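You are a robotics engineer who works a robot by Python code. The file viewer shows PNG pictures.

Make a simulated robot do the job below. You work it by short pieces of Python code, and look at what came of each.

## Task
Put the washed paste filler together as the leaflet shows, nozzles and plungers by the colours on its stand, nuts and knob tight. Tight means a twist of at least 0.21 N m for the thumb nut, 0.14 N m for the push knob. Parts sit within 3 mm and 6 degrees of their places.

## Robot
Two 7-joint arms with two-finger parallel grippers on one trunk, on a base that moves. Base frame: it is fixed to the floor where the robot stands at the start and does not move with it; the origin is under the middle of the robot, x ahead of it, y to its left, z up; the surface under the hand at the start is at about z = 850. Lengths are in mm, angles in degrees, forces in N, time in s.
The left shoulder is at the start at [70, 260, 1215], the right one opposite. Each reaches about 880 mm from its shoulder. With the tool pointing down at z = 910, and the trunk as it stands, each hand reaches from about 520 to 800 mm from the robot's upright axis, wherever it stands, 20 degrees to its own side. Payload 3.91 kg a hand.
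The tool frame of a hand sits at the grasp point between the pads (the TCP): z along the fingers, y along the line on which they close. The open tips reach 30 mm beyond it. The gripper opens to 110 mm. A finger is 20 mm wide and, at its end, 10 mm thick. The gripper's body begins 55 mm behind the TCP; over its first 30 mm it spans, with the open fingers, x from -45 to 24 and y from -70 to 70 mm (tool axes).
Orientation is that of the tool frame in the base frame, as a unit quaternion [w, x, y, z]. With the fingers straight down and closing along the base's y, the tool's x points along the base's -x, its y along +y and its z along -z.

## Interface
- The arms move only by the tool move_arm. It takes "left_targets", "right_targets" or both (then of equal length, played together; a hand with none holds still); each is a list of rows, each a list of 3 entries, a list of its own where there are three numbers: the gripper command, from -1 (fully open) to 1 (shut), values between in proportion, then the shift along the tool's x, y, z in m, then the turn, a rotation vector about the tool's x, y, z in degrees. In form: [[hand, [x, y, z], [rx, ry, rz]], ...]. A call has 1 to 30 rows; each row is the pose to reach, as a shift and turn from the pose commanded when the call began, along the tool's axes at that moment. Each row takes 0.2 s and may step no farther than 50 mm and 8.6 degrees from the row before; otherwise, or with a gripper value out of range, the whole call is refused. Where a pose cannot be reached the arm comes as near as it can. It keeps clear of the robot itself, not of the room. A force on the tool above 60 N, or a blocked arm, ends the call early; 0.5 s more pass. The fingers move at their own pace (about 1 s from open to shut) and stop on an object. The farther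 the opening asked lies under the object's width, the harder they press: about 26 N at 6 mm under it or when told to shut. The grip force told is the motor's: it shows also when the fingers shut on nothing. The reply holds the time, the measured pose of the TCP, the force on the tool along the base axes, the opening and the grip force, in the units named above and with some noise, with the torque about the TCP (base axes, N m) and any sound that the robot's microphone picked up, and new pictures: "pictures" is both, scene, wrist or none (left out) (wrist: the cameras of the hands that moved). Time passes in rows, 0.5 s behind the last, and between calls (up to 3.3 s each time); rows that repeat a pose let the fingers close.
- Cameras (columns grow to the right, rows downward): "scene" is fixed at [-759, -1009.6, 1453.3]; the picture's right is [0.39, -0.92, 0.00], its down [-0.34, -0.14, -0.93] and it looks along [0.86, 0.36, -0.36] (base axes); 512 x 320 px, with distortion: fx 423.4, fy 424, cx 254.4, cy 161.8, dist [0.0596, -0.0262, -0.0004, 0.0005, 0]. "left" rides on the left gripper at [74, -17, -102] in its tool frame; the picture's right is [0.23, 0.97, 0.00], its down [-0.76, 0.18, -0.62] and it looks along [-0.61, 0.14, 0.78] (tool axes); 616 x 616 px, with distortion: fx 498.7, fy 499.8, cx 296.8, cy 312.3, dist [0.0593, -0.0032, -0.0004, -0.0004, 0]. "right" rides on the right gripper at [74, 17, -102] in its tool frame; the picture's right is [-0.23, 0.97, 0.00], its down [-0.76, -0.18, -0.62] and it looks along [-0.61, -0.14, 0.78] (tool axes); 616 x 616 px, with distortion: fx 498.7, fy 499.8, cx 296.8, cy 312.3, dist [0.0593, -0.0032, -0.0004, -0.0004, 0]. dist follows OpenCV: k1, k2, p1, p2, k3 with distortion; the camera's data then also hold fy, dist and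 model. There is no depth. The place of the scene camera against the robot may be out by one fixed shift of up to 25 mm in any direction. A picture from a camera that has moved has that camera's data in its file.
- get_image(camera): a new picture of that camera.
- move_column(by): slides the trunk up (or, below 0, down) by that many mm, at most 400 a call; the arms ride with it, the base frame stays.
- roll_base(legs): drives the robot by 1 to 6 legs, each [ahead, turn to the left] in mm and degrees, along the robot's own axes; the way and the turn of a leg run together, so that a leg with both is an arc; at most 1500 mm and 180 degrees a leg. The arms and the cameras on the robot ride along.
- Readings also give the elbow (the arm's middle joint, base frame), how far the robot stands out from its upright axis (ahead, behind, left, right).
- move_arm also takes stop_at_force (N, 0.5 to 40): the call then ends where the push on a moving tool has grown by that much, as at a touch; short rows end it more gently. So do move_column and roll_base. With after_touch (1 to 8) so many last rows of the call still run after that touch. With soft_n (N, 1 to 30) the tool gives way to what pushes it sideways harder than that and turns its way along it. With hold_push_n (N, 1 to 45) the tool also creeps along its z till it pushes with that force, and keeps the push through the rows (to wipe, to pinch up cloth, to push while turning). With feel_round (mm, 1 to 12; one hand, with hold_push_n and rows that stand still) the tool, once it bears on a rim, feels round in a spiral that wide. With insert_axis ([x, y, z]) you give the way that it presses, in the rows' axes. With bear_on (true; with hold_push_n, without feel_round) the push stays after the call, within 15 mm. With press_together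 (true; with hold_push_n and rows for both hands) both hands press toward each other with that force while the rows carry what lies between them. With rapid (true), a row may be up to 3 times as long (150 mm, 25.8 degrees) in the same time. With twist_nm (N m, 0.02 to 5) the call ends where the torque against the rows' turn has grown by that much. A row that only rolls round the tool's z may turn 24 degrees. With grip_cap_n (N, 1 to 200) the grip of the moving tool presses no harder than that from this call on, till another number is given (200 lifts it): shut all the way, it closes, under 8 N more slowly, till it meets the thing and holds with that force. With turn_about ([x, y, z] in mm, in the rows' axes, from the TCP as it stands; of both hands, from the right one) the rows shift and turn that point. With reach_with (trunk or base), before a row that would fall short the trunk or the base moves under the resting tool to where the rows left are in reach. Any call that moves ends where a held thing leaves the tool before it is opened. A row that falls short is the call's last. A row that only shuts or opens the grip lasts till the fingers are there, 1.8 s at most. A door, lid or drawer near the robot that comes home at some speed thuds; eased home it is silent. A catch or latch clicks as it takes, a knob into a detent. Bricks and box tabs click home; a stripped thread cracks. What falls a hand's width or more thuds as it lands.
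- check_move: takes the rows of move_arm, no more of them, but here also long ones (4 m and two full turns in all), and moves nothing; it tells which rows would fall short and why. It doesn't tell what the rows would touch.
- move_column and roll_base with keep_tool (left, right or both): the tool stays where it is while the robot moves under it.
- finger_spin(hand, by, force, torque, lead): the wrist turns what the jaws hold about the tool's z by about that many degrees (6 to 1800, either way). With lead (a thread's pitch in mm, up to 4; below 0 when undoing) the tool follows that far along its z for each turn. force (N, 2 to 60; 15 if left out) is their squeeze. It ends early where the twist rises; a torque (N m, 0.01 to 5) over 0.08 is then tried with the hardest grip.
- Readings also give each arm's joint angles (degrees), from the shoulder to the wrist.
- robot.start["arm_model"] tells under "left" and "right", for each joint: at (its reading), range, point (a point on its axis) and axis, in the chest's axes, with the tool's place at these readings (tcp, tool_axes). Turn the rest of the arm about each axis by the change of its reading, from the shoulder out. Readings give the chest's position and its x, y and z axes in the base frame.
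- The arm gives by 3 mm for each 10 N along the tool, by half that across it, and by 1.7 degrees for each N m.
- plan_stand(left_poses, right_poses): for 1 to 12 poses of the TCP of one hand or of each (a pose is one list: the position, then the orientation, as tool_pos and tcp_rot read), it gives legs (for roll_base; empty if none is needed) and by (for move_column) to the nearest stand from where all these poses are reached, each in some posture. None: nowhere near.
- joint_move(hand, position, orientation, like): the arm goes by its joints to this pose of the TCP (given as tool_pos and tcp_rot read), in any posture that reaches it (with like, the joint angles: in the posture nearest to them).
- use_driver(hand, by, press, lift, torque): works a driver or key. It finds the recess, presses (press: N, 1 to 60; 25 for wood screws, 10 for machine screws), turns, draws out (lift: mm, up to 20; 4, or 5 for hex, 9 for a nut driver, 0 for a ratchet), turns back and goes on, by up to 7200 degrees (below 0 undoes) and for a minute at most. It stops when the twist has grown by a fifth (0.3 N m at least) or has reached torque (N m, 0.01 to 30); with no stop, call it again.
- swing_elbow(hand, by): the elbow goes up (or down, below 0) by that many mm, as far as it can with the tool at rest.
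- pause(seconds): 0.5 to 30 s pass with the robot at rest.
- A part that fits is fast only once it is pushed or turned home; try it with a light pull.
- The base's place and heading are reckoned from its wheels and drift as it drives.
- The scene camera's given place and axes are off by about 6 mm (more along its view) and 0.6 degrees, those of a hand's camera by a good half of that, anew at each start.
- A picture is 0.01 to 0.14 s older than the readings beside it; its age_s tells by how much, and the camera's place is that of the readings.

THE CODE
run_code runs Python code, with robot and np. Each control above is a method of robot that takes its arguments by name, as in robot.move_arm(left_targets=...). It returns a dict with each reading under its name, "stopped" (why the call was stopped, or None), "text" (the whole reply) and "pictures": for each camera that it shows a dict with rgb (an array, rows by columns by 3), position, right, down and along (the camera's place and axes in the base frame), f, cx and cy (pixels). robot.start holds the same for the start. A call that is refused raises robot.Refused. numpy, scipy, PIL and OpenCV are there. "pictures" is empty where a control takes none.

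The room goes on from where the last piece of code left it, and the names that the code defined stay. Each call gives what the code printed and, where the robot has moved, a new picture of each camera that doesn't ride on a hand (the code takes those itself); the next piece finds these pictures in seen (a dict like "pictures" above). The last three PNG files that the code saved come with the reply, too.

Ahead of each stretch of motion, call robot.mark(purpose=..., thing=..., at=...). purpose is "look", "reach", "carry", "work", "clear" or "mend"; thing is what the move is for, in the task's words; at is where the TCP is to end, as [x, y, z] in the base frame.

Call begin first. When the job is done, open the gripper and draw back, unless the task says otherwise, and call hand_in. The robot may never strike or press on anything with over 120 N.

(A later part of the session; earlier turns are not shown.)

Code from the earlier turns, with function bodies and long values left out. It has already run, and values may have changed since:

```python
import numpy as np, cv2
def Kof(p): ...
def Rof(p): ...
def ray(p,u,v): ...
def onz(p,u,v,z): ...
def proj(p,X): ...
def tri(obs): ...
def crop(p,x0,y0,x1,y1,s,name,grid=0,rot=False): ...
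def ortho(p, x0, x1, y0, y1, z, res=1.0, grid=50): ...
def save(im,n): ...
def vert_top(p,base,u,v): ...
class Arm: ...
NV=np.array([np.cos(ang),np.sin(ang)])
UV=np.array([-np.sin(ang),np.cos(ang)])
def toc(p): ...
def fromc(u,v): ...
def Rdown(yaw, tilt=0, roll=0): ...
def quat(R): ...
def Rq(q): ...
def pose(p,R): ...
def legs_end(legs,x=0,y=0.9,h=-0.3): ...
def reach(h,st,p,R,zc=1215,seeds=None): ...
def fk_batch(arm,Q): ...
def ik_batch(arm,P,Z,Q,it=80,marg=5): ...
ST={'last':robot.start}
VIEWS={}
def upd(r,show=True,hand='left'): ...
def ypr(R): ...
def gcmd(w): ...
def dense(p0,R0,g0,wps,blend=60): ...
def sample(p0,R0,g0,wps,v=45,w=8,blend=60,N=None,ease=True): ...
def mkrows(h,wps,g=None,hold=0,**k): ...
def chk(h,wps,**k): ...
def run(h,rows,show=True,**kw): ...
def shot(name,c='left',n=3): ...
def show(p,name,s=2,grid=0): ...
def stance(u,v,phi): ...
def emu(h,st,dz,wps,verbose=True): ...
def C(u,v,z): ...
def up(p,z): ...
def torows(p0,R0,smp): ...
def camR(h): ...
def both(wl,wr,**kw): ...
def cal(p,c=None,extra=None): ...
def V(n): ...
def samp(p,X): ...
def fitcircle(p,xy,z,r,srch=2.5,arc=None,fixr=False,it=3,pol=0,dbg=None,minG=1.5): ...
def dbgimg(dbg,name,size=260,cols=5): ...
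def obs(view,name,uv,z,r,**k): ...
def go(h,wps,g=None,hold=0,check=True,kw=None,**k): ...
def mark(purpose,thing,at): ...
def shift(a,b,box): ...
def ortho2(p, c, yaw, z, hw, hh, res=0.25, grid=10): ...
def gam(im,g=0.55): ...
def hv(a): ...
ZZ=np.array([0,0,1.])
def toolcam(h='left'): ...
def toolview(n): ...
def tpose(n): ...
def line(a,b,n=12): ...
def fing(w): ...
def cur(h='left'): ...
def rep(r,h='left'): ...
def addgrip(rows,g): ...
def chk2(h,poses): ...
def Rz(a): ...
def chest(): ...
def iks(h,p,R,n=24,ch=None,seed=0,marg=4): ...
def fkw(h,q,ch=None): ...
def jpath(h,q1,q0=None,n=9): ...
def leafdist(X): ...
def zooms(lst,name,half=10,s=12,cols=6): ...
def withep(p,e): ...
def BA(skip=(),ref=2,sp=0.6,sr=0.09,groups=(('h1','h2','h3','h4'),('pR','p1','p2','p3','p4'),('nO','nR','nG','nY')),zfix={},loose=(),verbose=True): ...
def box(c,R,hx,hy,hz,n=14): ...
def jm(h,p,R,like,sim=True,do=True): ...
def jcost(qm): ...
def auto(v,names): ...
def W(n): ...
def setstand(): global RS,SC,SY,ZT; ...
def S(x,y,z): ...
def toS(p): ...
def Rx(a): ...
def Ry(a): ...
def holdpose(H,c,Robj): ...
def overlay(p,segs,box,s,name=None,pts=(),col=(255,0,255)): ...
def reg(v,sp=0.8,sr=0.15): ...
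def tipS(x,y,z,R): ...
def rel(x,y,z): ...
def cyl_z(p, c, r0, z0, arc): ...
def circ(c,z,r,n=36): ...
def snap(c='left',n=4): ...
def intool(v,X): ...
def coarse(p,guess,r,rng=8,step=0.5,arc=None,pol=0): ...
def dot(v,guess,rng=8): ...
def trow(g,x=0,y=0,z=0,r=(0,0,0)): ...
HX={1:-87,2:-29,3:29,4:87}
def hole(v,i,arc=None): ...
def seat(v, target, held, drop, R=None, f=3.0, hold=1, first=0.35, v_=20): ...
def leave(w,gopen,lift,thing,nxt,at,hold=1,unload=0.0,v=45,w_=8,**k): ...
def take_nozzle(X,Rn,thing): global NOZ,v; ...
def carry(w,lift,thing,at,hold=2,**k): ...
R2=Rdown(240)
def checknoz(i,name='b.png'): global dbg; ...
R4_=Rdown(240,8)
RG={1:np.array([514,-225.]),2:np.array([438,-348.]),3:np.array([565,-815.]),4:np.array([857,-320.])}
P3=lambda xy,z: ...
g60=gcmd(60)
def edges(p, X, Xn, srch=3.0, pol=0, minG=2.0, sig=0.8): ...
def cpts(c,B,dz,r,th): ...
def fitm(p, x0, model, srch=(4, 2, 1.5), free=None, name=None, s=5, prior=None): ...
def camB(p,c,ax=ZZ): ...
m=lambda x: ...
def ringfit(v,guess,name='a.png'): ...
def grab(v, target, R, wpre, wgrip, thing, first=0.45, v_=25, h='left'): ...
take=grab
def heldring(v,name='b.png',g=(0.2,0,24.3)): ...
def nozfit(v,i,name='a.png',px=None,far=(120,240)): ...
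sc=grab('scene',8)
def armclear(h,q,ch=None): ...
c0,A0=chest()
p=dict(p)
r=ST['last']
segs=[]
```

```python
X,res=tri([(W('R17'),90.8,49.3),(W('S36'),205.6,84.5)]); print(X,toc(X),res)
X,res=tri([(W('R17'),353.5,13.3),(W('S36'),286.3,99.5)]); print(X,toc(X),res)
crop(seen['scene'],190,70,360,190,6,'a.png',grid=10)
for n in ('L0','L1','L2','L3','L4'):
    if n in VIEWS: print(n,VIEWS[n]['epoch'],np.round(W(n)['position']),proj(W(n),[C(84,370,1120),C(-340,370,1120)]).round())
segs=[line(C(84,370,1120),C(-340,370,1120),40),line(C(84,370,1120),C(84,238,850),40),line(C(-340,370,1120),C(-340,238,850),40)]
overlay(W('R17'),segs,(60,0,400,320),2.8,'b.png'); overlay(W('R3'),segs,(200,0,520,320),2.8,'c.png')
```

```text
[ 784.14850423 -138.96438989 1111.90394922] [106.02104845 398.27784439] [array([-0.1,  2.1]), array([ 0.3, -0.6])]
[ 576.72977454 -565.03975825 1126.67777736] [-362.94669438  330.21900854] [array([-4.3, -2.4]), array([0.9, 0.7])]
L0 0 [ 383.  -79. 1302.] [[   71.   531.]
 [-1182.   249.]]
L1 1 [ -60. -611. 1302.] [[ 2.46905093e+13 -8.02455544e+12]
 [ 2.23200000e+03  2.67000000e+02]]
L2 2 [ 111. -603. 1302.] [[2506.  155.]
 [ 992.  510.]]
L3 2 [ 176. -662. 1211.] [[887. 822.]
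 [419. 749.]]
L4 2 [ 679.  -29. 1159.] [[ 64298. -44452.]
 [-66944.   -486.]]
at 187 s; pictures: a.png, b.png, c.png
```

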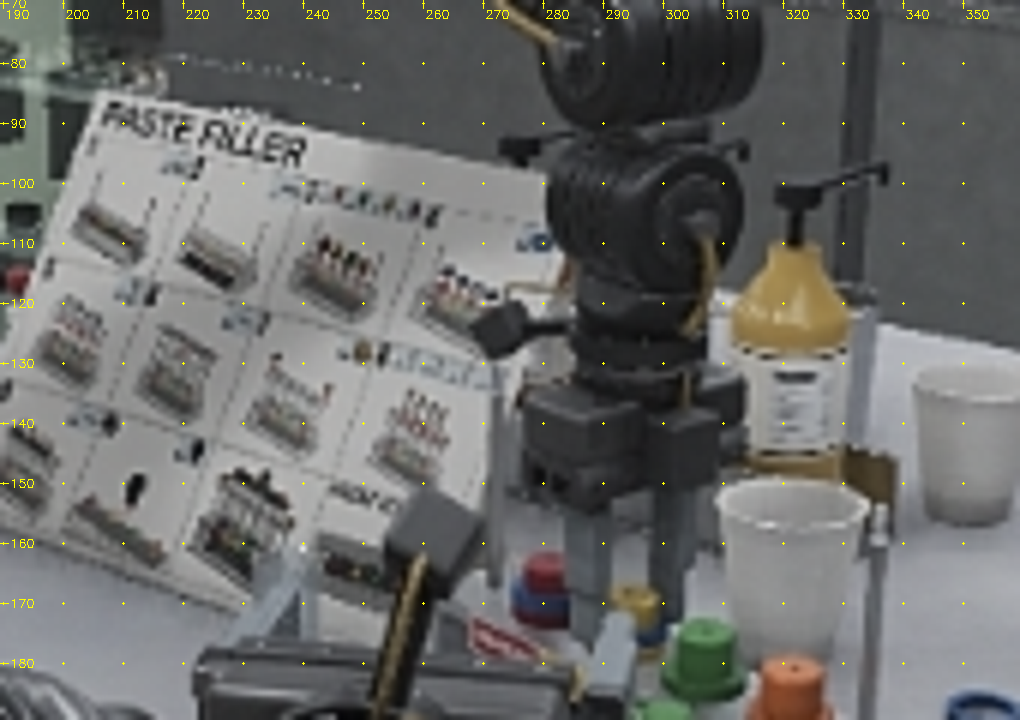

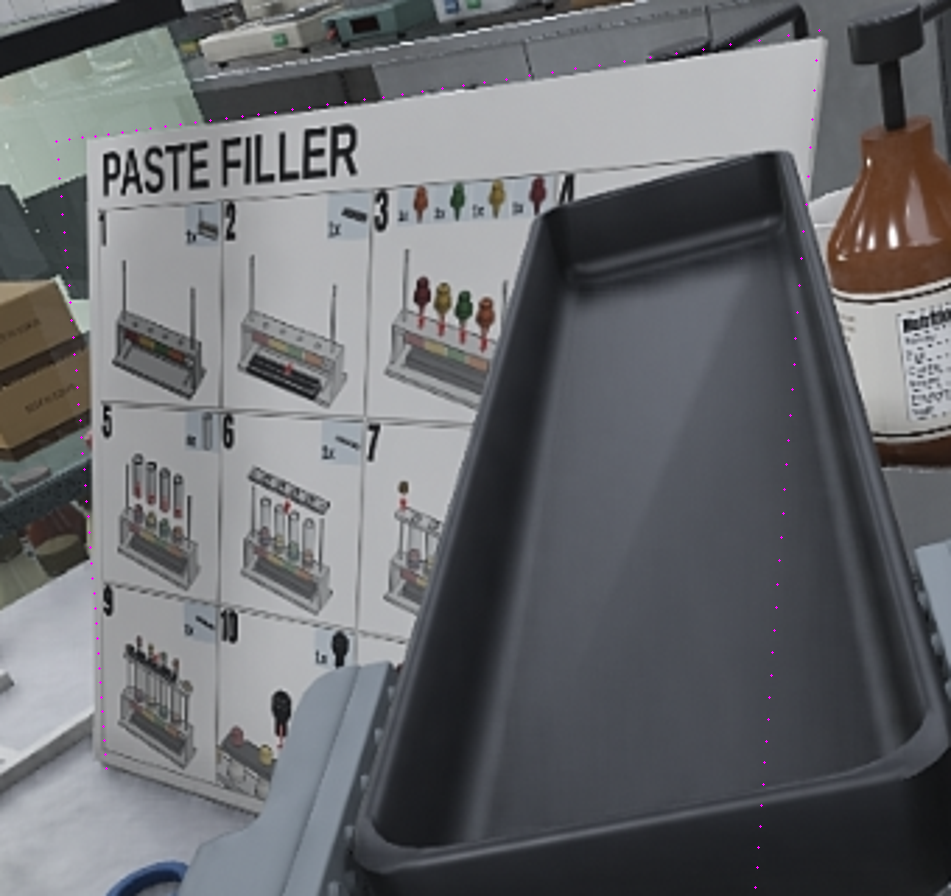

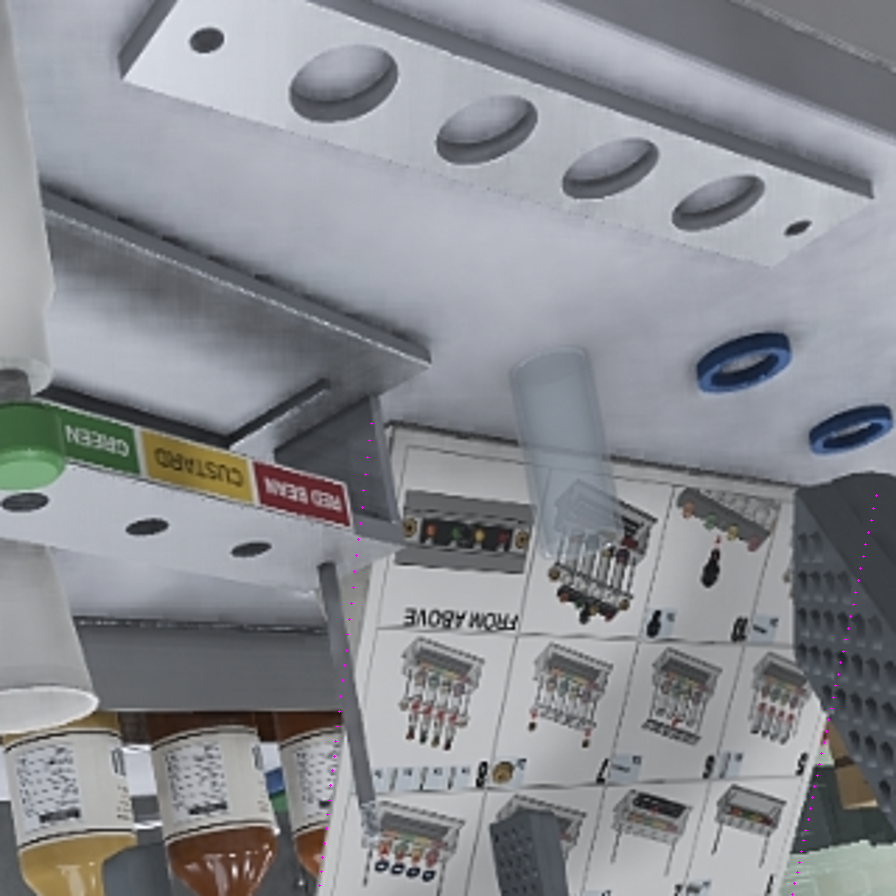

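```python
for nm,(u_,v_),U in (('R17',(90.8,49.3),83),('S36',(205.6,84.5),83),('R17',(353.5,13.3),-337)):
    o,d=ray(W(nm),u_,v_); t=(U-o[:2]@UV)/(d[:2]@UV); X=o+d*t; print(nm,toc(X).round(1),X[2].round(1))
def leafdist(X):
    uv=toc(X); z=X[2]
    a=np.array([238,850.]);b=np.array([390,1113.]);q=np.array([uv[1],z]);t=np.clip((q-a)@(b-a)/((b-a)@(b-a)),0,1)
    return np.hypot(np.linalg.norm(q-a-t*(b-a)),max(0,uv[0]-86,-342-uv[0]))
def cyl(c,ax,r,hl,n=16):
    ax=ax/np.linalg.norm(ax); e1=np.cross(ax,[0.3,0.5,0.81]); e1/=np.linalg.norm(e1); e2=np.cross(ax,e1); th=np.arange(n)*2*np.pi/n
    return np.vstack([c+ax*s+r*(np.outer(np.cos(th),e1)+np.outer(np.sin(th),e2)) for s in np.linspace(-hl,hl,max(2,int(hl/8)))])
def armpts(h,q,ch=None):
    p,R,Ps,As=fkw(h,q,ch); f=Ps[4]-Ps[3]; f/=np.linalg.norm(f); ua=Ps[3]-Ps[1]; ua/=np.linalg.norm(ua)
    return dict(upper=cyl(Ps[1]+ua*220,ua,50,110),elbow=cyl(Ps[3],As[3],56,62),col1=cyl(Ps[3]+f*60,f,48,35),mid=cyl(Ps[3]+f*120,f,30,30),col2=cyl(Ps[4]-f*52,f,44,40),j5=cyl(Ps[4],As[4],42,48),j6=cyl(Ps[5],As[5],42,48),fl=cyl(p-R[:,2]*125,R[:,2],45,30)),Ps
def armclear(h,q,ch=None,dist=None):
    D,Ps=armpts(h,q,ch); dist=dist or leafdist
    return {k:round(min(dist(x) for x in v)) for k,v in D.items()},Ps
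for cz in (1220,1280,1340):
    for yaw,tl in ((252,8),(275,8),(252,14)):
        ch=(np.r_[c0[:2],cz],A0); sols=iks('left',P3(RG[4],882),Rdown(yaw,tl),n=70,ch=ch)
        sols=[s for s in sols if s[1][0]>55 and s[1][2]<-40]
        sols.sort(key=lambda s:fkw('left',s[1],ch)[2][3][2])
        print('chest',cz,'yaw',yaw,tl,len(sols))
        for m_,q in sols[::max(1,len(sols)//3)]+sols[-1:]:
            cl,Ps=armclear('left',q,ch); print('   ',q.round(),round(m_),'elbow',toc(Ps[3]).round(),Ps[3][2].round(),list(cl.values()))
```

```text
R17 [ 83.  385.3] 1116.5
S36 [ 83.  375.3] 1115.9
R17 [-337.   376.4] 1116.7
chest 1220 yaw 252 8 16
    [ 78.  62. -85.  31. -80.  10.  14.] 4 elbow [  5. 289.] 1179.0 [143, 45, 14, 24, 32, 82, 80, 115]
    [ 82.  63. -96.  36. -76.  16.  19.] 8 elbow [ 11. 288.] 1187.0 [146, 51, 20, 26, 28, 74, 78, 115]
    [  87.   64. -110.   41.  -70.   23.   26.] 14 elbow [ 17. 288.] 1199.0 [150, 59, 28, 30, 23, 64, 76, 115]
    [ 101.   63. -143.   52.  -51.   35.   44.] 4 elbow [ 19. 287.] 1234.0 [162, 82, 53, 36, 23, 42, 76, 115]
    [ 101.   63. -143.   52.  -51.   35.   44.] 4 elbow [ 19. 287.] 1234.0 [162, 82, 53, 36, 23, 42, 76, 115]
chest 1220 yaw 275 8 16
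    [ 71.  66. -71.  41. -80.  -0.  40.] 4 elbow [ 35. 279.] 1170.0 [145, 49, 18, 16, 21, 70, 68, 109]
    [ 75.  67. -82.  43. -77.   6.  44.] 7 elbow [ 37. 280.] 1179.0 [147, 53, 22, 21, 19, 65, 68, 109]
    [ 83.  67. -98.  48. -71.  13.  50.] 13 elbow [ 40. 280.] 1193.0 [152, 61, 30, 27, 16, 57, 67, 109]
    [ 104.   65. -143.   58.  -49.   28.   69.] 4 elbow [ 34. 283.] 1239.0 [166, 88, 59, 37, 21, 34, 68, 109]
    [ 104.   65. -143.   58.  -49.   28.   69.] 4 elbow [ 34. 283.] 1239.0 [166, 88, 59, 37, 21, 34, 68, 109]
chest 1220 yaw 252 14 18
    [ 76.  62. -82.  27. -80.  14.   9.] 4 elbow [  8. 288.] 1175.0 [142, 44, 14, 21, 33, 84, 81, 116]
    [ 79.  64. -91.  33. -76.  20.  15.] 8 elbow [ 17. 286.] 1181.0 [145, 50, 18, 22, 28, 77, 80, 116]
    [  85.   65. -106.   40.  -69.   27.   24.] 15 elbow [ 27. 284.] 1194.0 [150, 59, 27, 25, 20, 64, 78, 116]
    [ 102.   65. -143.   53.  -46.   39.   44.] 4 elbow [ 35. 283.] 1231.0 [163, 85, 53, 31, 19, 39, 79, 116]
chest 1280 yaw 252 8 19
    [ 71.  54. -92.  16. -73.  21.  10.] 11 elbow [-42. 290.] 1200.0 [161, 60, 26, 32, 30, 82, 81, 114]
    [ 72.  54. -93.  17. -73.  21.  10.] 11 elbow [-41. 290.] 1200.0 [161, 60, 27, 32, 30, 82, 81, 115]
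    [  74.   58. -102.   30.  -66.   25.   21.] 18 elbow [-13. 289.] 1213.0 [165, 69, 36, 36, 26, 68, 77, 115]
    [  90.   60. -143.   48.  -38.   37.   50.] 4 elbow [  3. 291.] 1256.0 [178, 101, 68, 42, 27, 36, 78, 115]
    [  90.   60. -143.   48.  -38.   37.   50.] 4 elbow [  3. 291.] 1256.0 [178, 101, 68, 42, 27, 36, 78, 115]
chest 1280 yaw 275 8 22
    [ 57.  58. -41.  24. -79. -18.  23.] 5 elbow [  3. 278.] 1183.0 [162, 59, 26, 19, 20, 79, 72, 109]
    [ 65.  61. -73.  33. -72.   4.  37.] 12 elbow [ 13. 280.] 1200.0 [165, 67, 34, 31, 22, 70, 69, 109]
    [ 71.  63. -91.  40. -66.  14.  46.] 18 elbow [ 19. 282.] 1215.0 [169, 75, 42, 37, 22, 58, 67, 109]
    [  92.   62. -143.   54.  -38.   31.   74.] 4 elbow [ 16. 288.] 1264.0 [182, 108, 76, 45, 27, 28, 69, 109]
    [  92.   62. -143.   54.  -38.   31.   74.] 4 elbow [ 16. 288.] 1264.0 [182, 108, 76, 45, 27, 28, 69, 109]
chest 1280 yaw 252 14 20
    [ 71.  55. -96.  18. -70.  31.  11.] 14 elbow [-29. 288.] 1198.0 [162, 62, 27, 28, 26, 77, 81, 116]
    [ 71.  56. -96.  18. -69.  31.  12.] 15 elbow [-28. 288.] 1199.0 [162, 63, 27, 28, 26, 77, 81, 116]
    [ 72.  59. -99.  27. -66.  30.  18.] 18 elbow [ -8. 286.] 1207.0 [165, 69, 33, 32, 24, 69, 79, 116]
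    [  81.   63. -121.   41.  -49.   37.   36.] 26 elbow [ 16. 285.] 1232.0 [172, 85, 53, 35, 22, 47, 78, 116]
    [  90.   62. -143.   49.  -32.   41.   52.] 4 elbow [ 19. 287.] 1254.0 [179, 103, 69, 37, 21, 32, 81, 116]
chest 1340 yaw 252 8 25
    [  66.   49. -115.   16.  -53.   42.   28.] 14 elbow [-58. 280.] 1218.0 [186, 86, 47, 30, 15, 53, 76, 115]
    [  66.   49. -115.   17.  -53.   41.   28.] 15 elbow [-56. 280.] 1219.0 [187, 86, 48, 31, 16, 53, 76, 114]
    [  66.   50. -115.   17.  -53.   41.   29.] 15 elbow [-54. 280.] 1220.0 [187, 87, 48, 31, 16, 52, 76, 115]
    [  77.   56. -143.   40.  -25.   42.   58.] 4 elbow [-19. 288.] 1266.0 [195, 117, 78, 42, 25, 27, 80, 115]
    [  77.   56. -143.   40.  -25.   42.   58.] 4 elbow [-19. 288.] 1266.0 [195, 117, 78, 42, 25, 27, 80, 115]
chest 1340 yaw 275 8 19
    [ 63.  51. -91.  15. -62.  23.  37.] 13 elbow [-47. 280.] 1222.0 [187, 85, 48, 38, 23, 63, 69, 109]
    [ 63.  51. -91.  16. -62.  22.  37.] 14 elbow [-47. 280.] 1222.0 [187, 85, 48, 38, 23, 63, 68, 108]
    [  66.   56. -102.   30.  -54.   25.   50.] 28 elbow [-16. 281.] 1238.0 [190, 94, 60, 40, 28, 49, 66, 109]
    [  80.   58. -143.   46.  -25.   35.   81.] 4 elbow [ -7. 288.] 1277.0 [199, 125, 88, 49, 24, 22, 71, 109]
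    [  80.   58. -143.   46.  -25.   35.   81.] 4 elbow [ -7. 288.] 1277.0 [199, 125, 88, 49, 24, 22, 71, 109]
chest 1340 yaw 252 14 29
    [  64.   51. -114.   16.  -49.   47.   29.] 14 elbow [-45. 278.] 1215.0 [187, 88, 47, 25, 10, 51, 78, 116]
    [  64.   51. -113.   16.  -49.   47.   29.] 14 elbow [-43. 278.] 1216.0 [187, 88, 48, 26, 11, 51, 77, 116]
    [  65.   52. -113.   18.  -48.   46.   30.] 16 elbow [-40. 279.] 1219.0 [187, 89, 49, 27, 13, 50, 77, 116]
    [  71.   57. -128.   34.  -32.   44.   47.] 19 elbow [ -7. 282.] 1249.0 [192, 105, 68, 34, 18, 34, 79, 116]
    [  76.   58. -142.   39.  -17.   45.   61.] 5 elbow [ -3. 284.] 1262.0 [196, 118, 78, 38, 19, 23, 85, 116]
at 187 s; pictures: none, as the robot has not moved
```

```python
for (u_,v_) in ((276,92),(298,96),(322,100)):
    o,d=ray(W('S36'),u_,v_); t=(558+391-o[:2]@NV)/(d[:2]@NV); X=o+d*t; print(toc(X).round(),X[2].round())
Rr4=Rdown(252,8); p0,R0=cur('left')
G4=P3(RG[4],856)-Rr4@np.array([0,0,27.5]); print(G4,toc(G4))
over=[(S(-29,0,1090),R2),(C(-330,300,1180),R2),(P3(G4,1180),Rr4),(P3(G4,1053),Rr4)]
print(chk2('left',[(p0+ZZ*55,R0)]+over))
st=tuple(ST['last']['robot x, y, heading'])
w=[(p-ZZ*123,R) for p,R in [(p0+ZZ*55,R0)]+over]+[(G4,Rr4),(P3(G4,1180),Rr4),(C(-330,300,1180),R2),(S(60,0,1100),R4_),(tipS(87,0,990,R4_),R4_),(tipS(87,0,940,R4_),R4_)]
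print(emu('left',st,-123,w)[:300])
```

```text
[-139.  558.] 1087.0
[-249.  558.] 1086.0
[-359.  558.] 1086.0
[ 858.18268847 -316.36005917  883.23237189] [-40.46813297 522.74150833]
every row is in reach
left hand would fall short: row 7, 8 (row 7: joint 3, 5 at its end (1 is at the shoulder); short by 39.0 mm and 1.0 degrees; another posture of the arm reaches the last pose; with reach_with the robot looks for a place from which the rows are in reach)
at 187 s; pictures: scene
```

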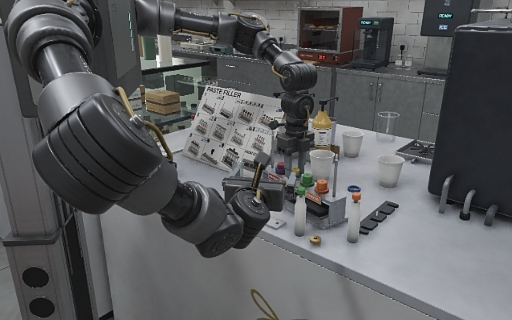

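```python
w=[(p0+ZZ*55,R0)]+over+[(G4+ZZ*123,Rr4),(P3(G4,1180),Rr4),(C(-330,300,1180),R2),(S(60,0,1100),R4_),(tipS(87,0,990,R4_),R4_),(tipS(87,0,940,R4_),R4_)]
t=chk2('left',w); print(t)
if 'every row' in t:
    r=leave([(S(-35,5,1100),R2,g60,35),(C(-345,300,1182),R2,g60,60),(P3(G4,1182),Rr4,g60,45),(P3(G4,1075),Rr4,g60)],gcmd(54),55,'seal ring','seal ring',G4,hold=1)
    vl=snap('left'); print(vl); show(VIEWS[vl],'a.png',1.5,grid=50)
    q=np.array(ST['last']['left_joint angles']); c,A=chest(); print(armclear('left',q,(c-ZZ*145,A))[0], toc(fkw('left',q)[2][3]), fkw('left',q)[2][3])
```

```text
every row is in reach
t=192.2 stop=None left p=[ 858.6 -317.  1074.6] ytr=[-108.15, 7.95, -0.19] F=[0.1, -0.4, 0.3] T=[-0.01, 0.01, -0.01] w=60.5 g=0.0 q=[97.3, 63.6, -128.4, 46.9, -63.3, 30.4, 33.0] chest z=1396.2
L62
{'upper': 175, 'elbow': 95, 'col1': 75, 'mid': 76, 'col2': 62, 'j5': 73, 'j6': 72, 'fl': 94} [ 19.80431258 286.45724968] [ 651.40859274 -187.10259551 1401.07678787]
at 192 s; pictures: scene, a.png
```

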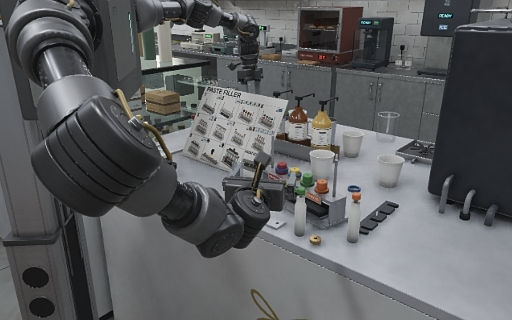

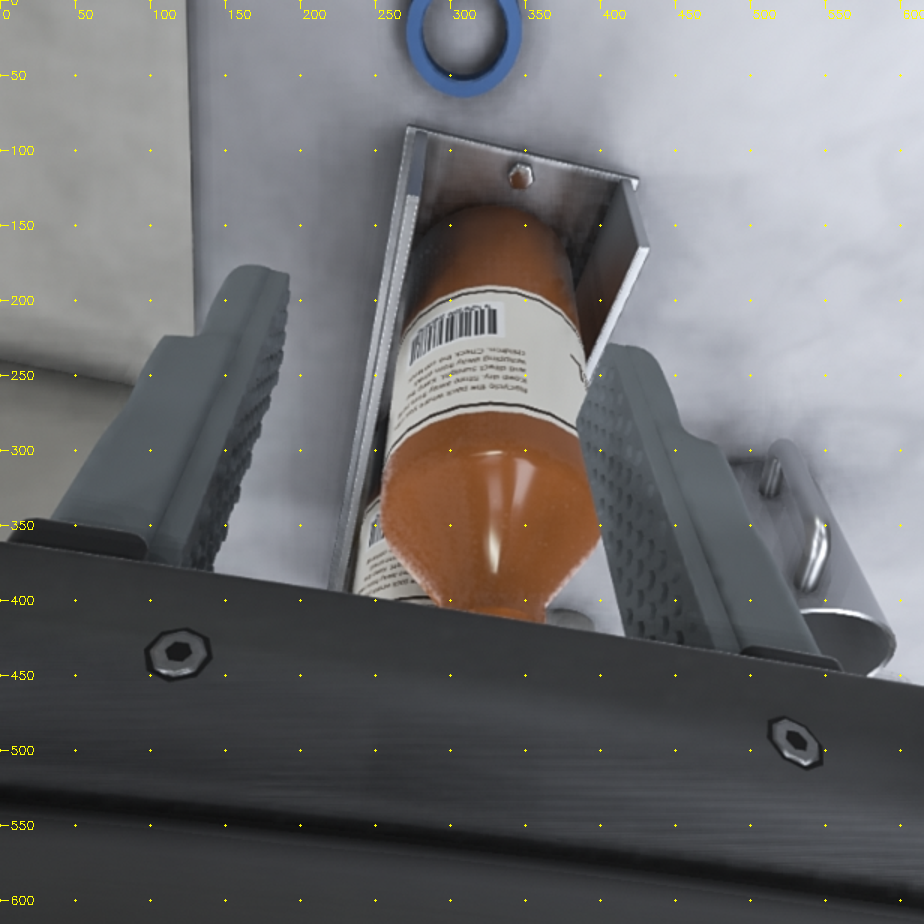

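```python
p=V('L62'); o=fitcircle(p,coarse(p,P3(RG[4],858),21,8,arc=(170,330)),858,21,srch=2,arc=(170,330)); print(o['c'],toc(o['c']),o['r'])
for nm,(u,v,z) in dict(c1=(273,84,854),c2=(425,119,854),bot=(335,135,854),wall=(276,130,905)).items():
    X=onz(p,u,v,z); print(nm,toc(X).round(1))
st=tuple(ST['last']['robot x, y, heading']); p0,R0=cur('left')
print(emu('left',st,-145,[(p0-ZZ*145,R0),(G4,Rr4)])[:200])
if np.linalg.norm(o['c'][:2]-RG[4])<5:
    mark('reach','seal ring',G4); r=upd(robot.move_column(by=-145))
    vl=snap('left'); print(vl); show(VIEWS[vl],'b.png',1.5); x=ringfit(vl,o['c'])
    crop(grab('scene',6),150,20,330,160,5.5,'c.png')
```

```text
[ 857.47085876 -321.45328775  858.        ] [-45.53667542 523.61188546] 20.92219888768716
c1 [-83.  510.3]
c2 [-82.2 607.4]
bot [-105.1  555.4]
wall [-85.  515.8]
every row is in reach
t=194.4 stop=None left p=[ 858.3 -316.6  931.6] ytr=[-108.25, 7.95, -0.14] F=[-0.6, -0.9, 0.1] T=[0.01, -0.04, 0.01] w=60.5 g=0.1 q=[97.9, 63.6, -129.2, 47.0, -63.2, 30.7, 33.1] chest z=1249.8
L63
ring [ 857.39 -320.56  859.47] 0.9
at 194 s; pictures: scene, b.png, a.png, c.png
```

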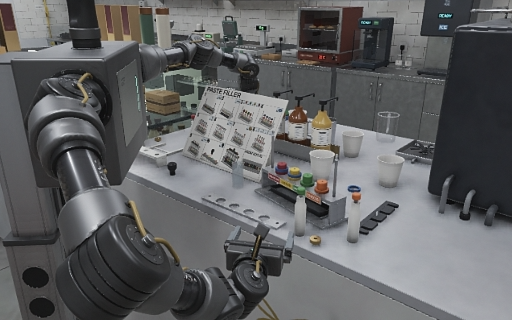

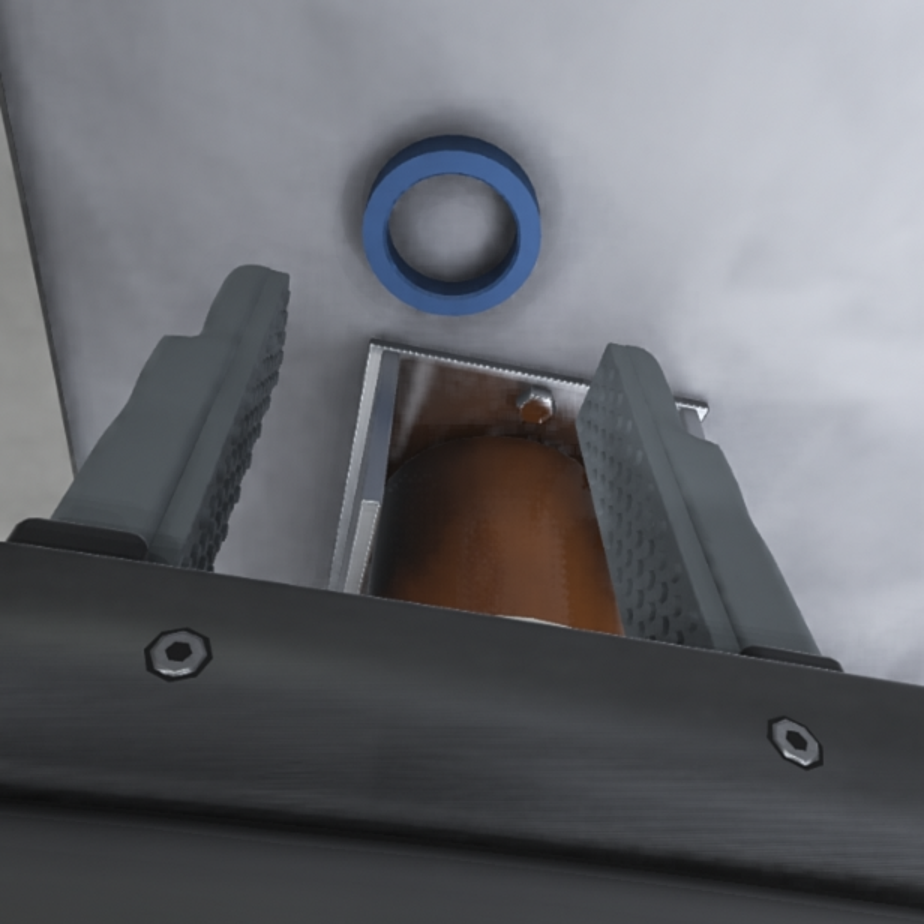

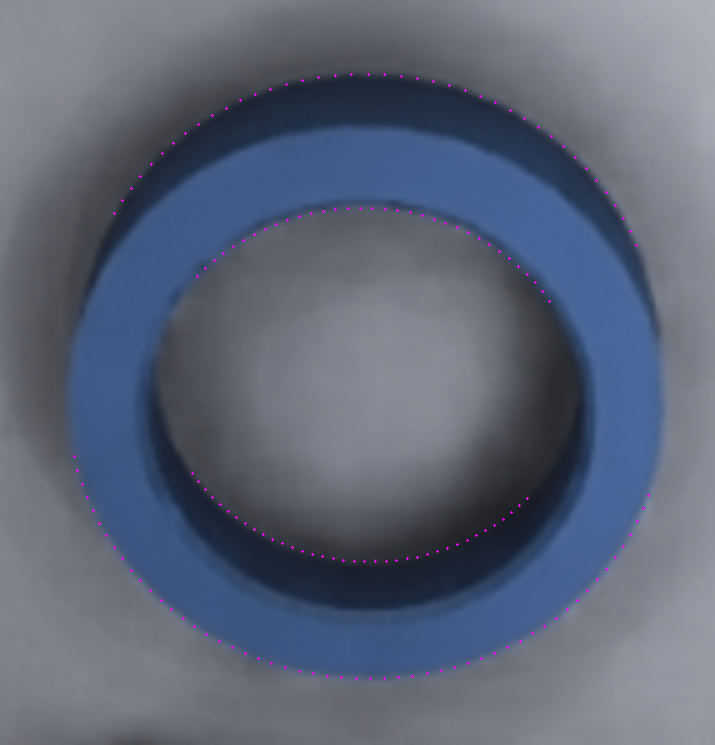

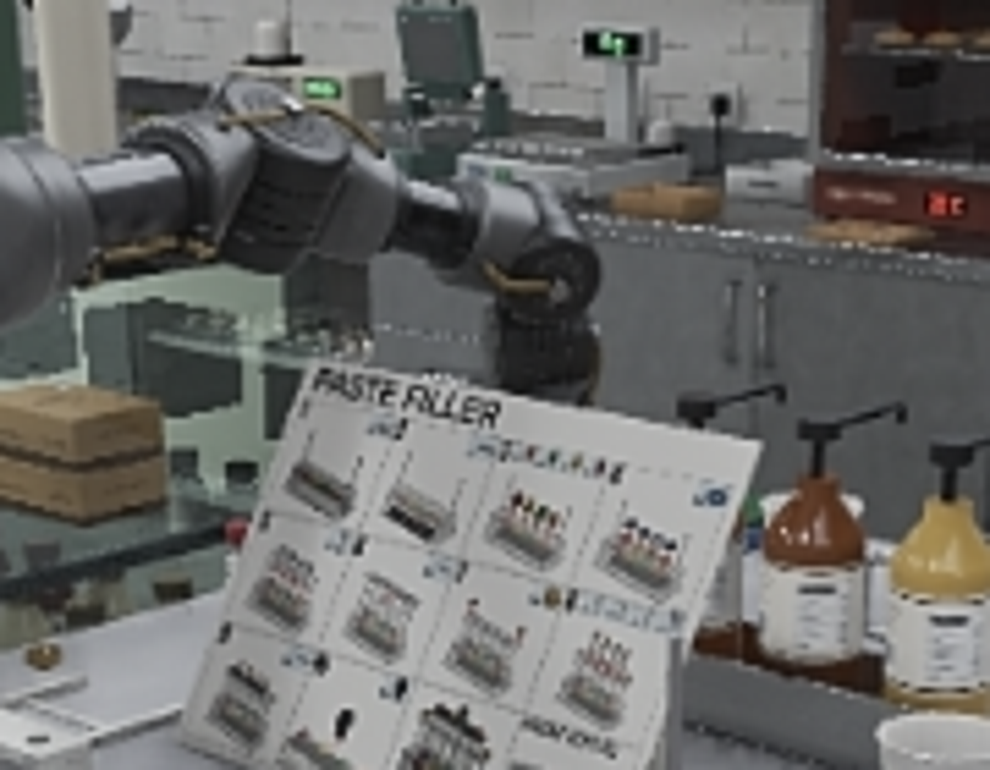

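```python
r=take('L63',x-ZZ*2.7-Rr4@np.array([0,0,27.5]),Rr4,54,37.5,'seal ring')
vl=snap('left'); print(vl); hr=heldring(vl,'b.png',g=(0.4,0,24.6)); show(VIEWS[vl],'a.png',1.5)
print(armclear('left',np.array(r['left_joint angles']))[0]); crop(grab('scene',6),150,20,330,160,5.5,'c.png')
```

```text
shift [  0.2  -0.  -47.8]
t=196.3 stop=None left p=[ 859.7 -316.9  881.6] ytr=[-107.76, 8.18, 0.11] F=[-0.8, 0.6, 0.5] T=[0.0, 0.0, -0.01] w=41.1 g=14.7 q=[88.4, 62.2, -126.2, 44.0, -55.9, 32.2, 35.8] chest z=1249.7
L64
held ring [-0.22 -0.13 23.72] 0.76
{'upper': 163, 'elbow': 76, 'col1': 46, 'mid': 37, 'col2': 22, 'j5': 52, 'j6': 78, 'fl': 117}
at 196 s; pictures: scene, b.png, a.png, c.png
```

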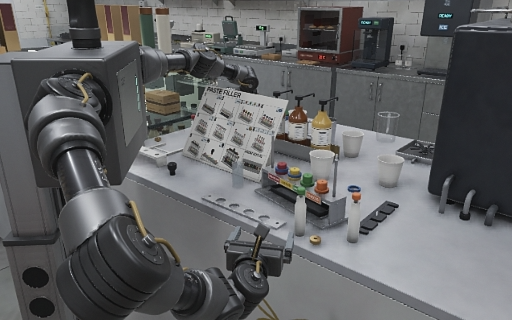

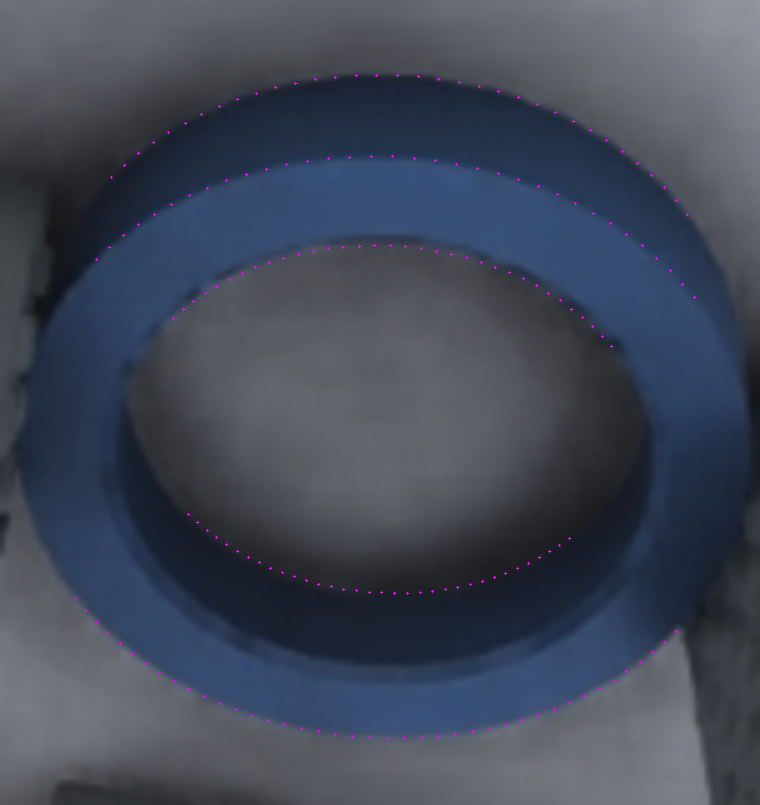

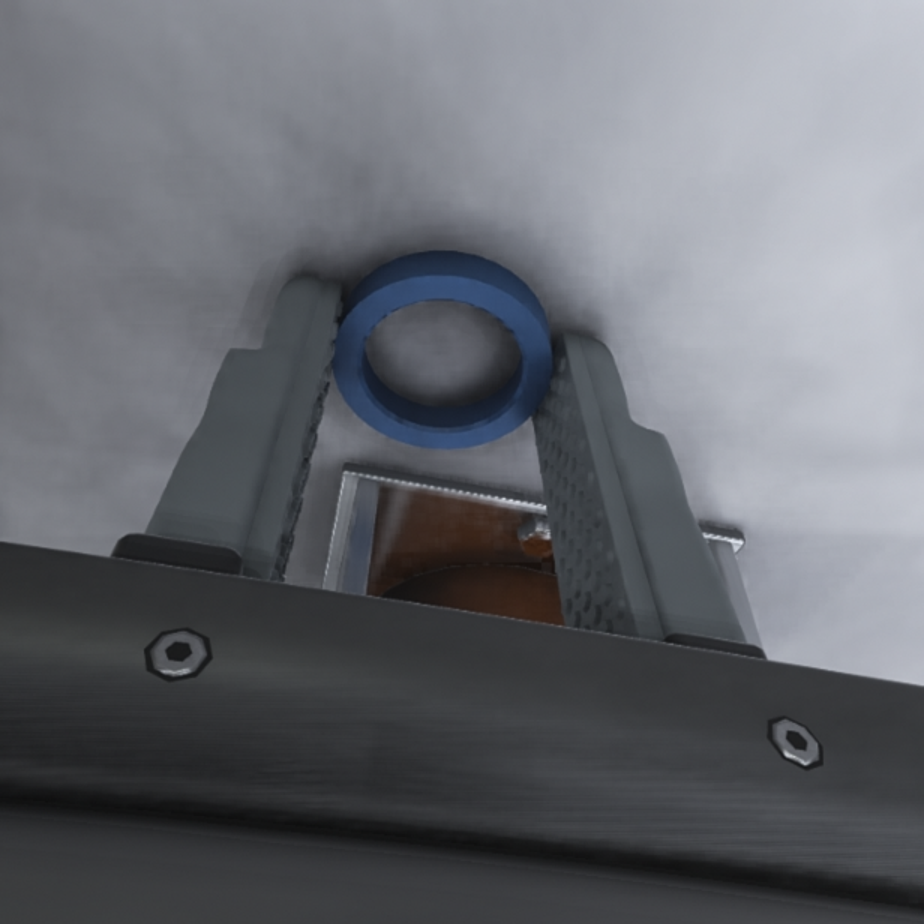

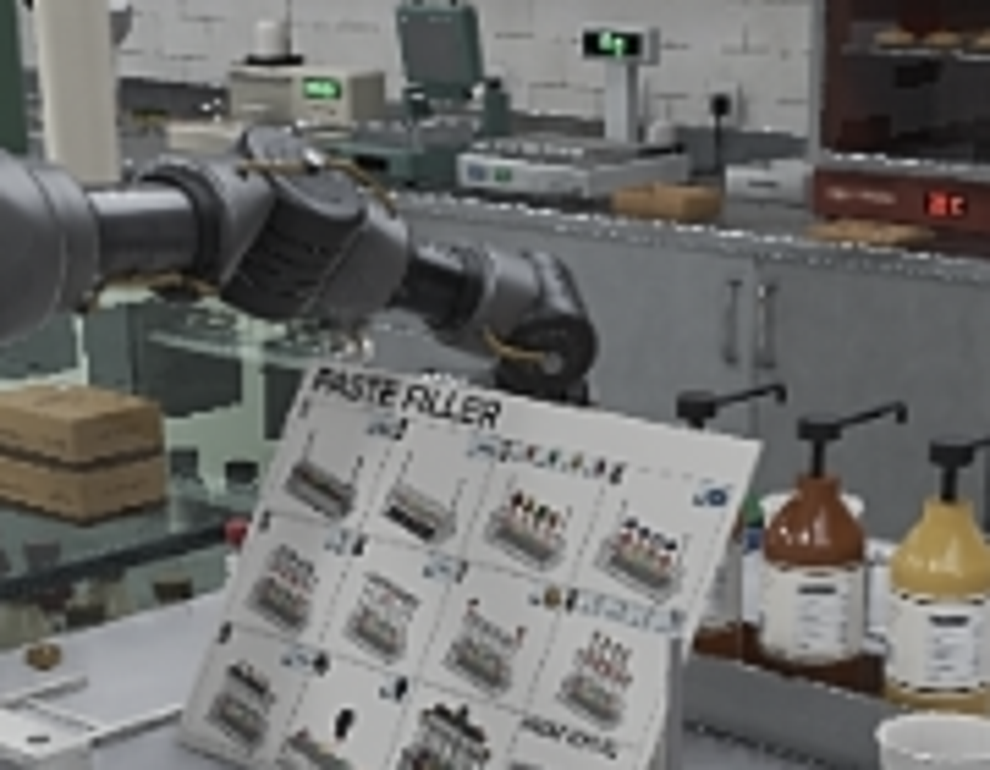

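```python
hr4=hr.copy(); ringpose=lambda i,zbot,R,h: S(HX[i],0,zbot+8)-R@h
mark('carry','seal ring',ringpose(4,938.4,R4_,hr)); r=upd(robot.move_column(by=150))
p0,R0=cur('left'); H=ringpose(4,969,R4_,hr)
w=[(P3(p0,1182),R0,None,45),(C(-345,300,1182),R4_,None,60),(P3(S(70,8,0),1095),R4_,None,30),(H+ZZ*35,R4_,None,14),(H,R4_)]
r=go('left',w,hold=2)
vl=snap('left'); vr=snap('right'); print(vl,vr)
nz=nozfit(vl,4,far=None); hr=heldring(vl,g=hr4); tp,tR=tpose(vl); print(nz-(tp+tR@hr)); show(VIEWS[vl],'c.png',1.5)
```

```text
t=198.9 stop=None left p=[ 859.8 -317.4 1030.8] ytr=[-107.77, 8.31, 0.06] F=[1.2, -0.4, -1.0] T=[-0.04, 0.02, 0.02] w=41.1 g=15.2 q=[88.0, 62.0, -125.7, 43.3, -56.3, 32.3, 35.3] chest z=1399.2
t=203.7 stop=None left p=[ 353.  -756.2  996. ] ytr=[-120.0, 7.81, 0.06] F=[-0.2, -0.4, -0.7] T=[-0.01, 0.0, 0.0] w=41.1 g=14.6 q=[84.4, 1.1, -115.9, 55.9, -57.3, 9.2, 91.8] chest z=1403.4
L65 R65
nozzle [ 351.17 -759.22  957.91    1.5 ] S [8.8220e+01 5.1000e-01 9.5791e+02] 0.97
held ring [-0.43 -0.07 24.19] 0.63
[  0.12066592   0.24674301 -14.04319738]
at 204 s; pictures: scene, a.png, b.png, c.png
```

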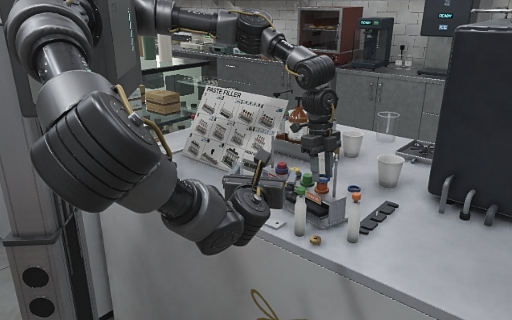

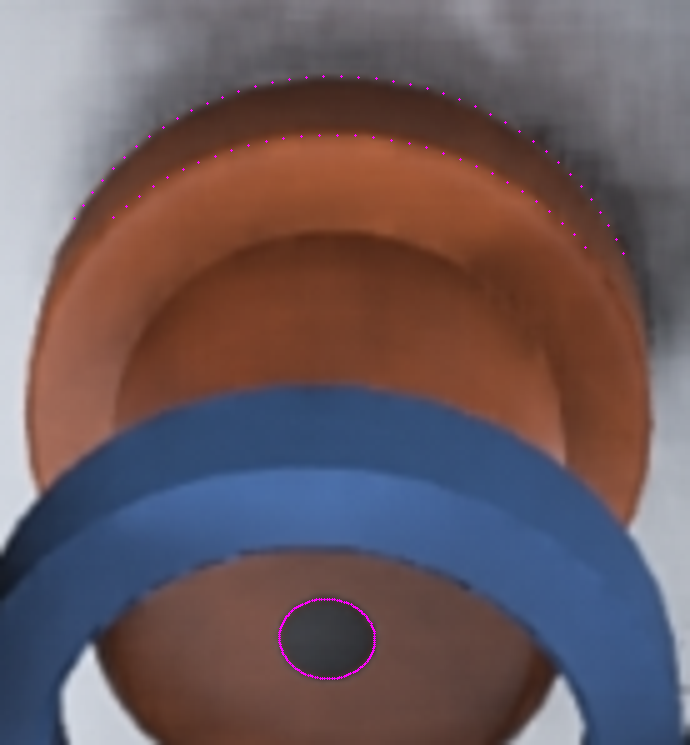

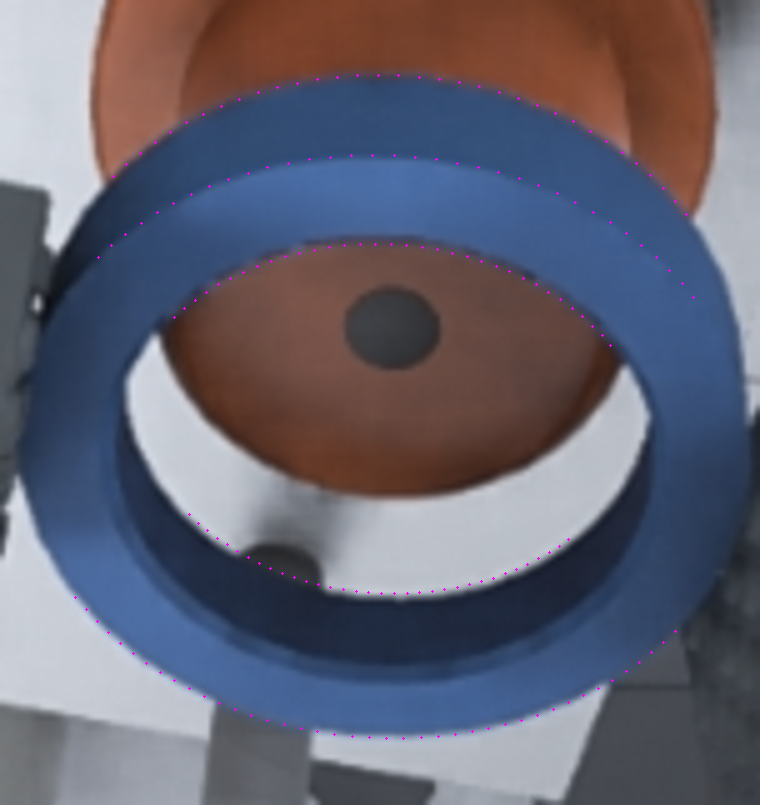

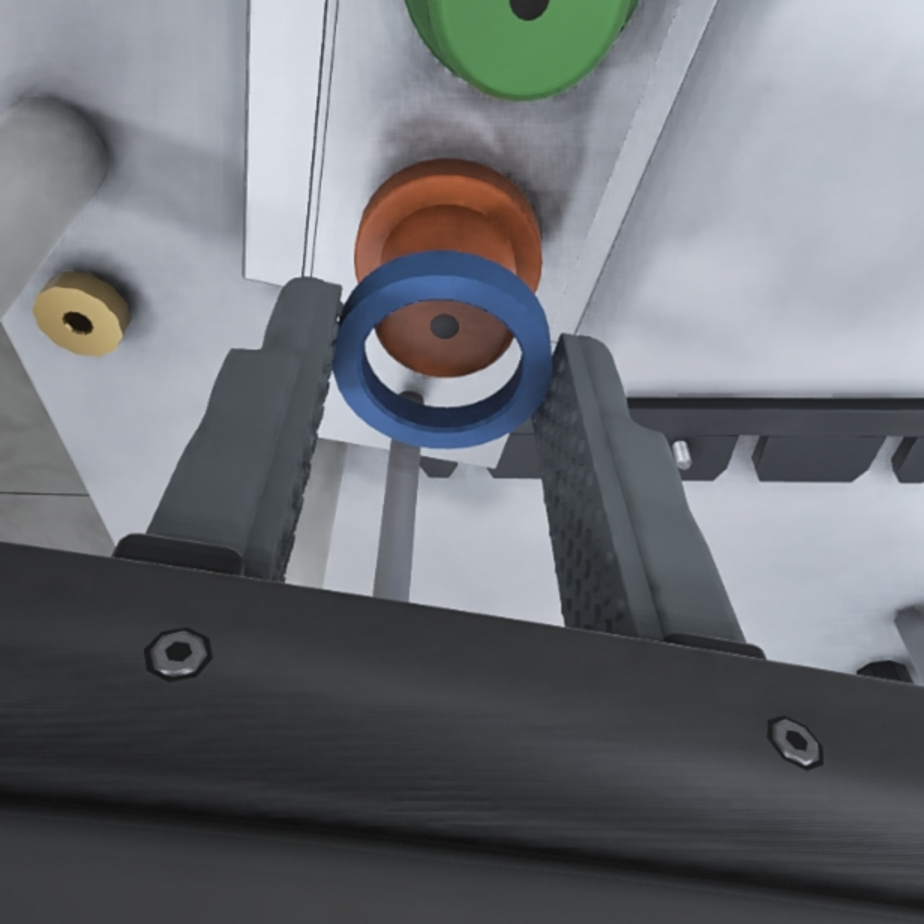

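```python
r=seat('L65',nz,hr,14.1+1.0,f=3.0,first=0.15)
vl=snap('left'); vr=snap('right'); print(vl,vr)
crop(VIEWS[vl],150,100,450,400,2.5,'a.png'); crop(VIEWS[vr],250,60,560,230,3.3,'b.png')
X3,res=tri([(W('S36'),355,190.3),(V(vr),497.5,156)]); print(X3,res)
print(onz(V(vr),497.5,155,858.5))
```

```text
shift [  0.1   0.2 -14. ]
t=205.7 stop=stopped in row 4 (left hand): the force on the tool changed by as much as was asked; the commanded pose now lies on the row's line, as far along as the tool got left p=[ 352.7 -755.8  969.3] ytr=[-119.9, 7.75, 0.11] F=[0.4, -0.7, 0.0] T=[0.0, 0.03, -0.03] w=41.1 g=15.3 q=[81.3, -0.2, -116.8, 52.0, -55.5, 9.0, 90.0] chest z=1403.3
   >> ["stopped in row 4 (left hand): the force on the tool changed by as much as was asked; the commanded pose now lies on the row's line, as far along as the tool got"]
L66 R66
[ 586.23360183 -815.61240019  842.79689022] [array([ 0.6, -2.1]), array([-0.8,  5.9])]
[ 573.71685863 -815.1480245   858.5       ]
at 206 s; pictures: scene, a.png, b.png
```

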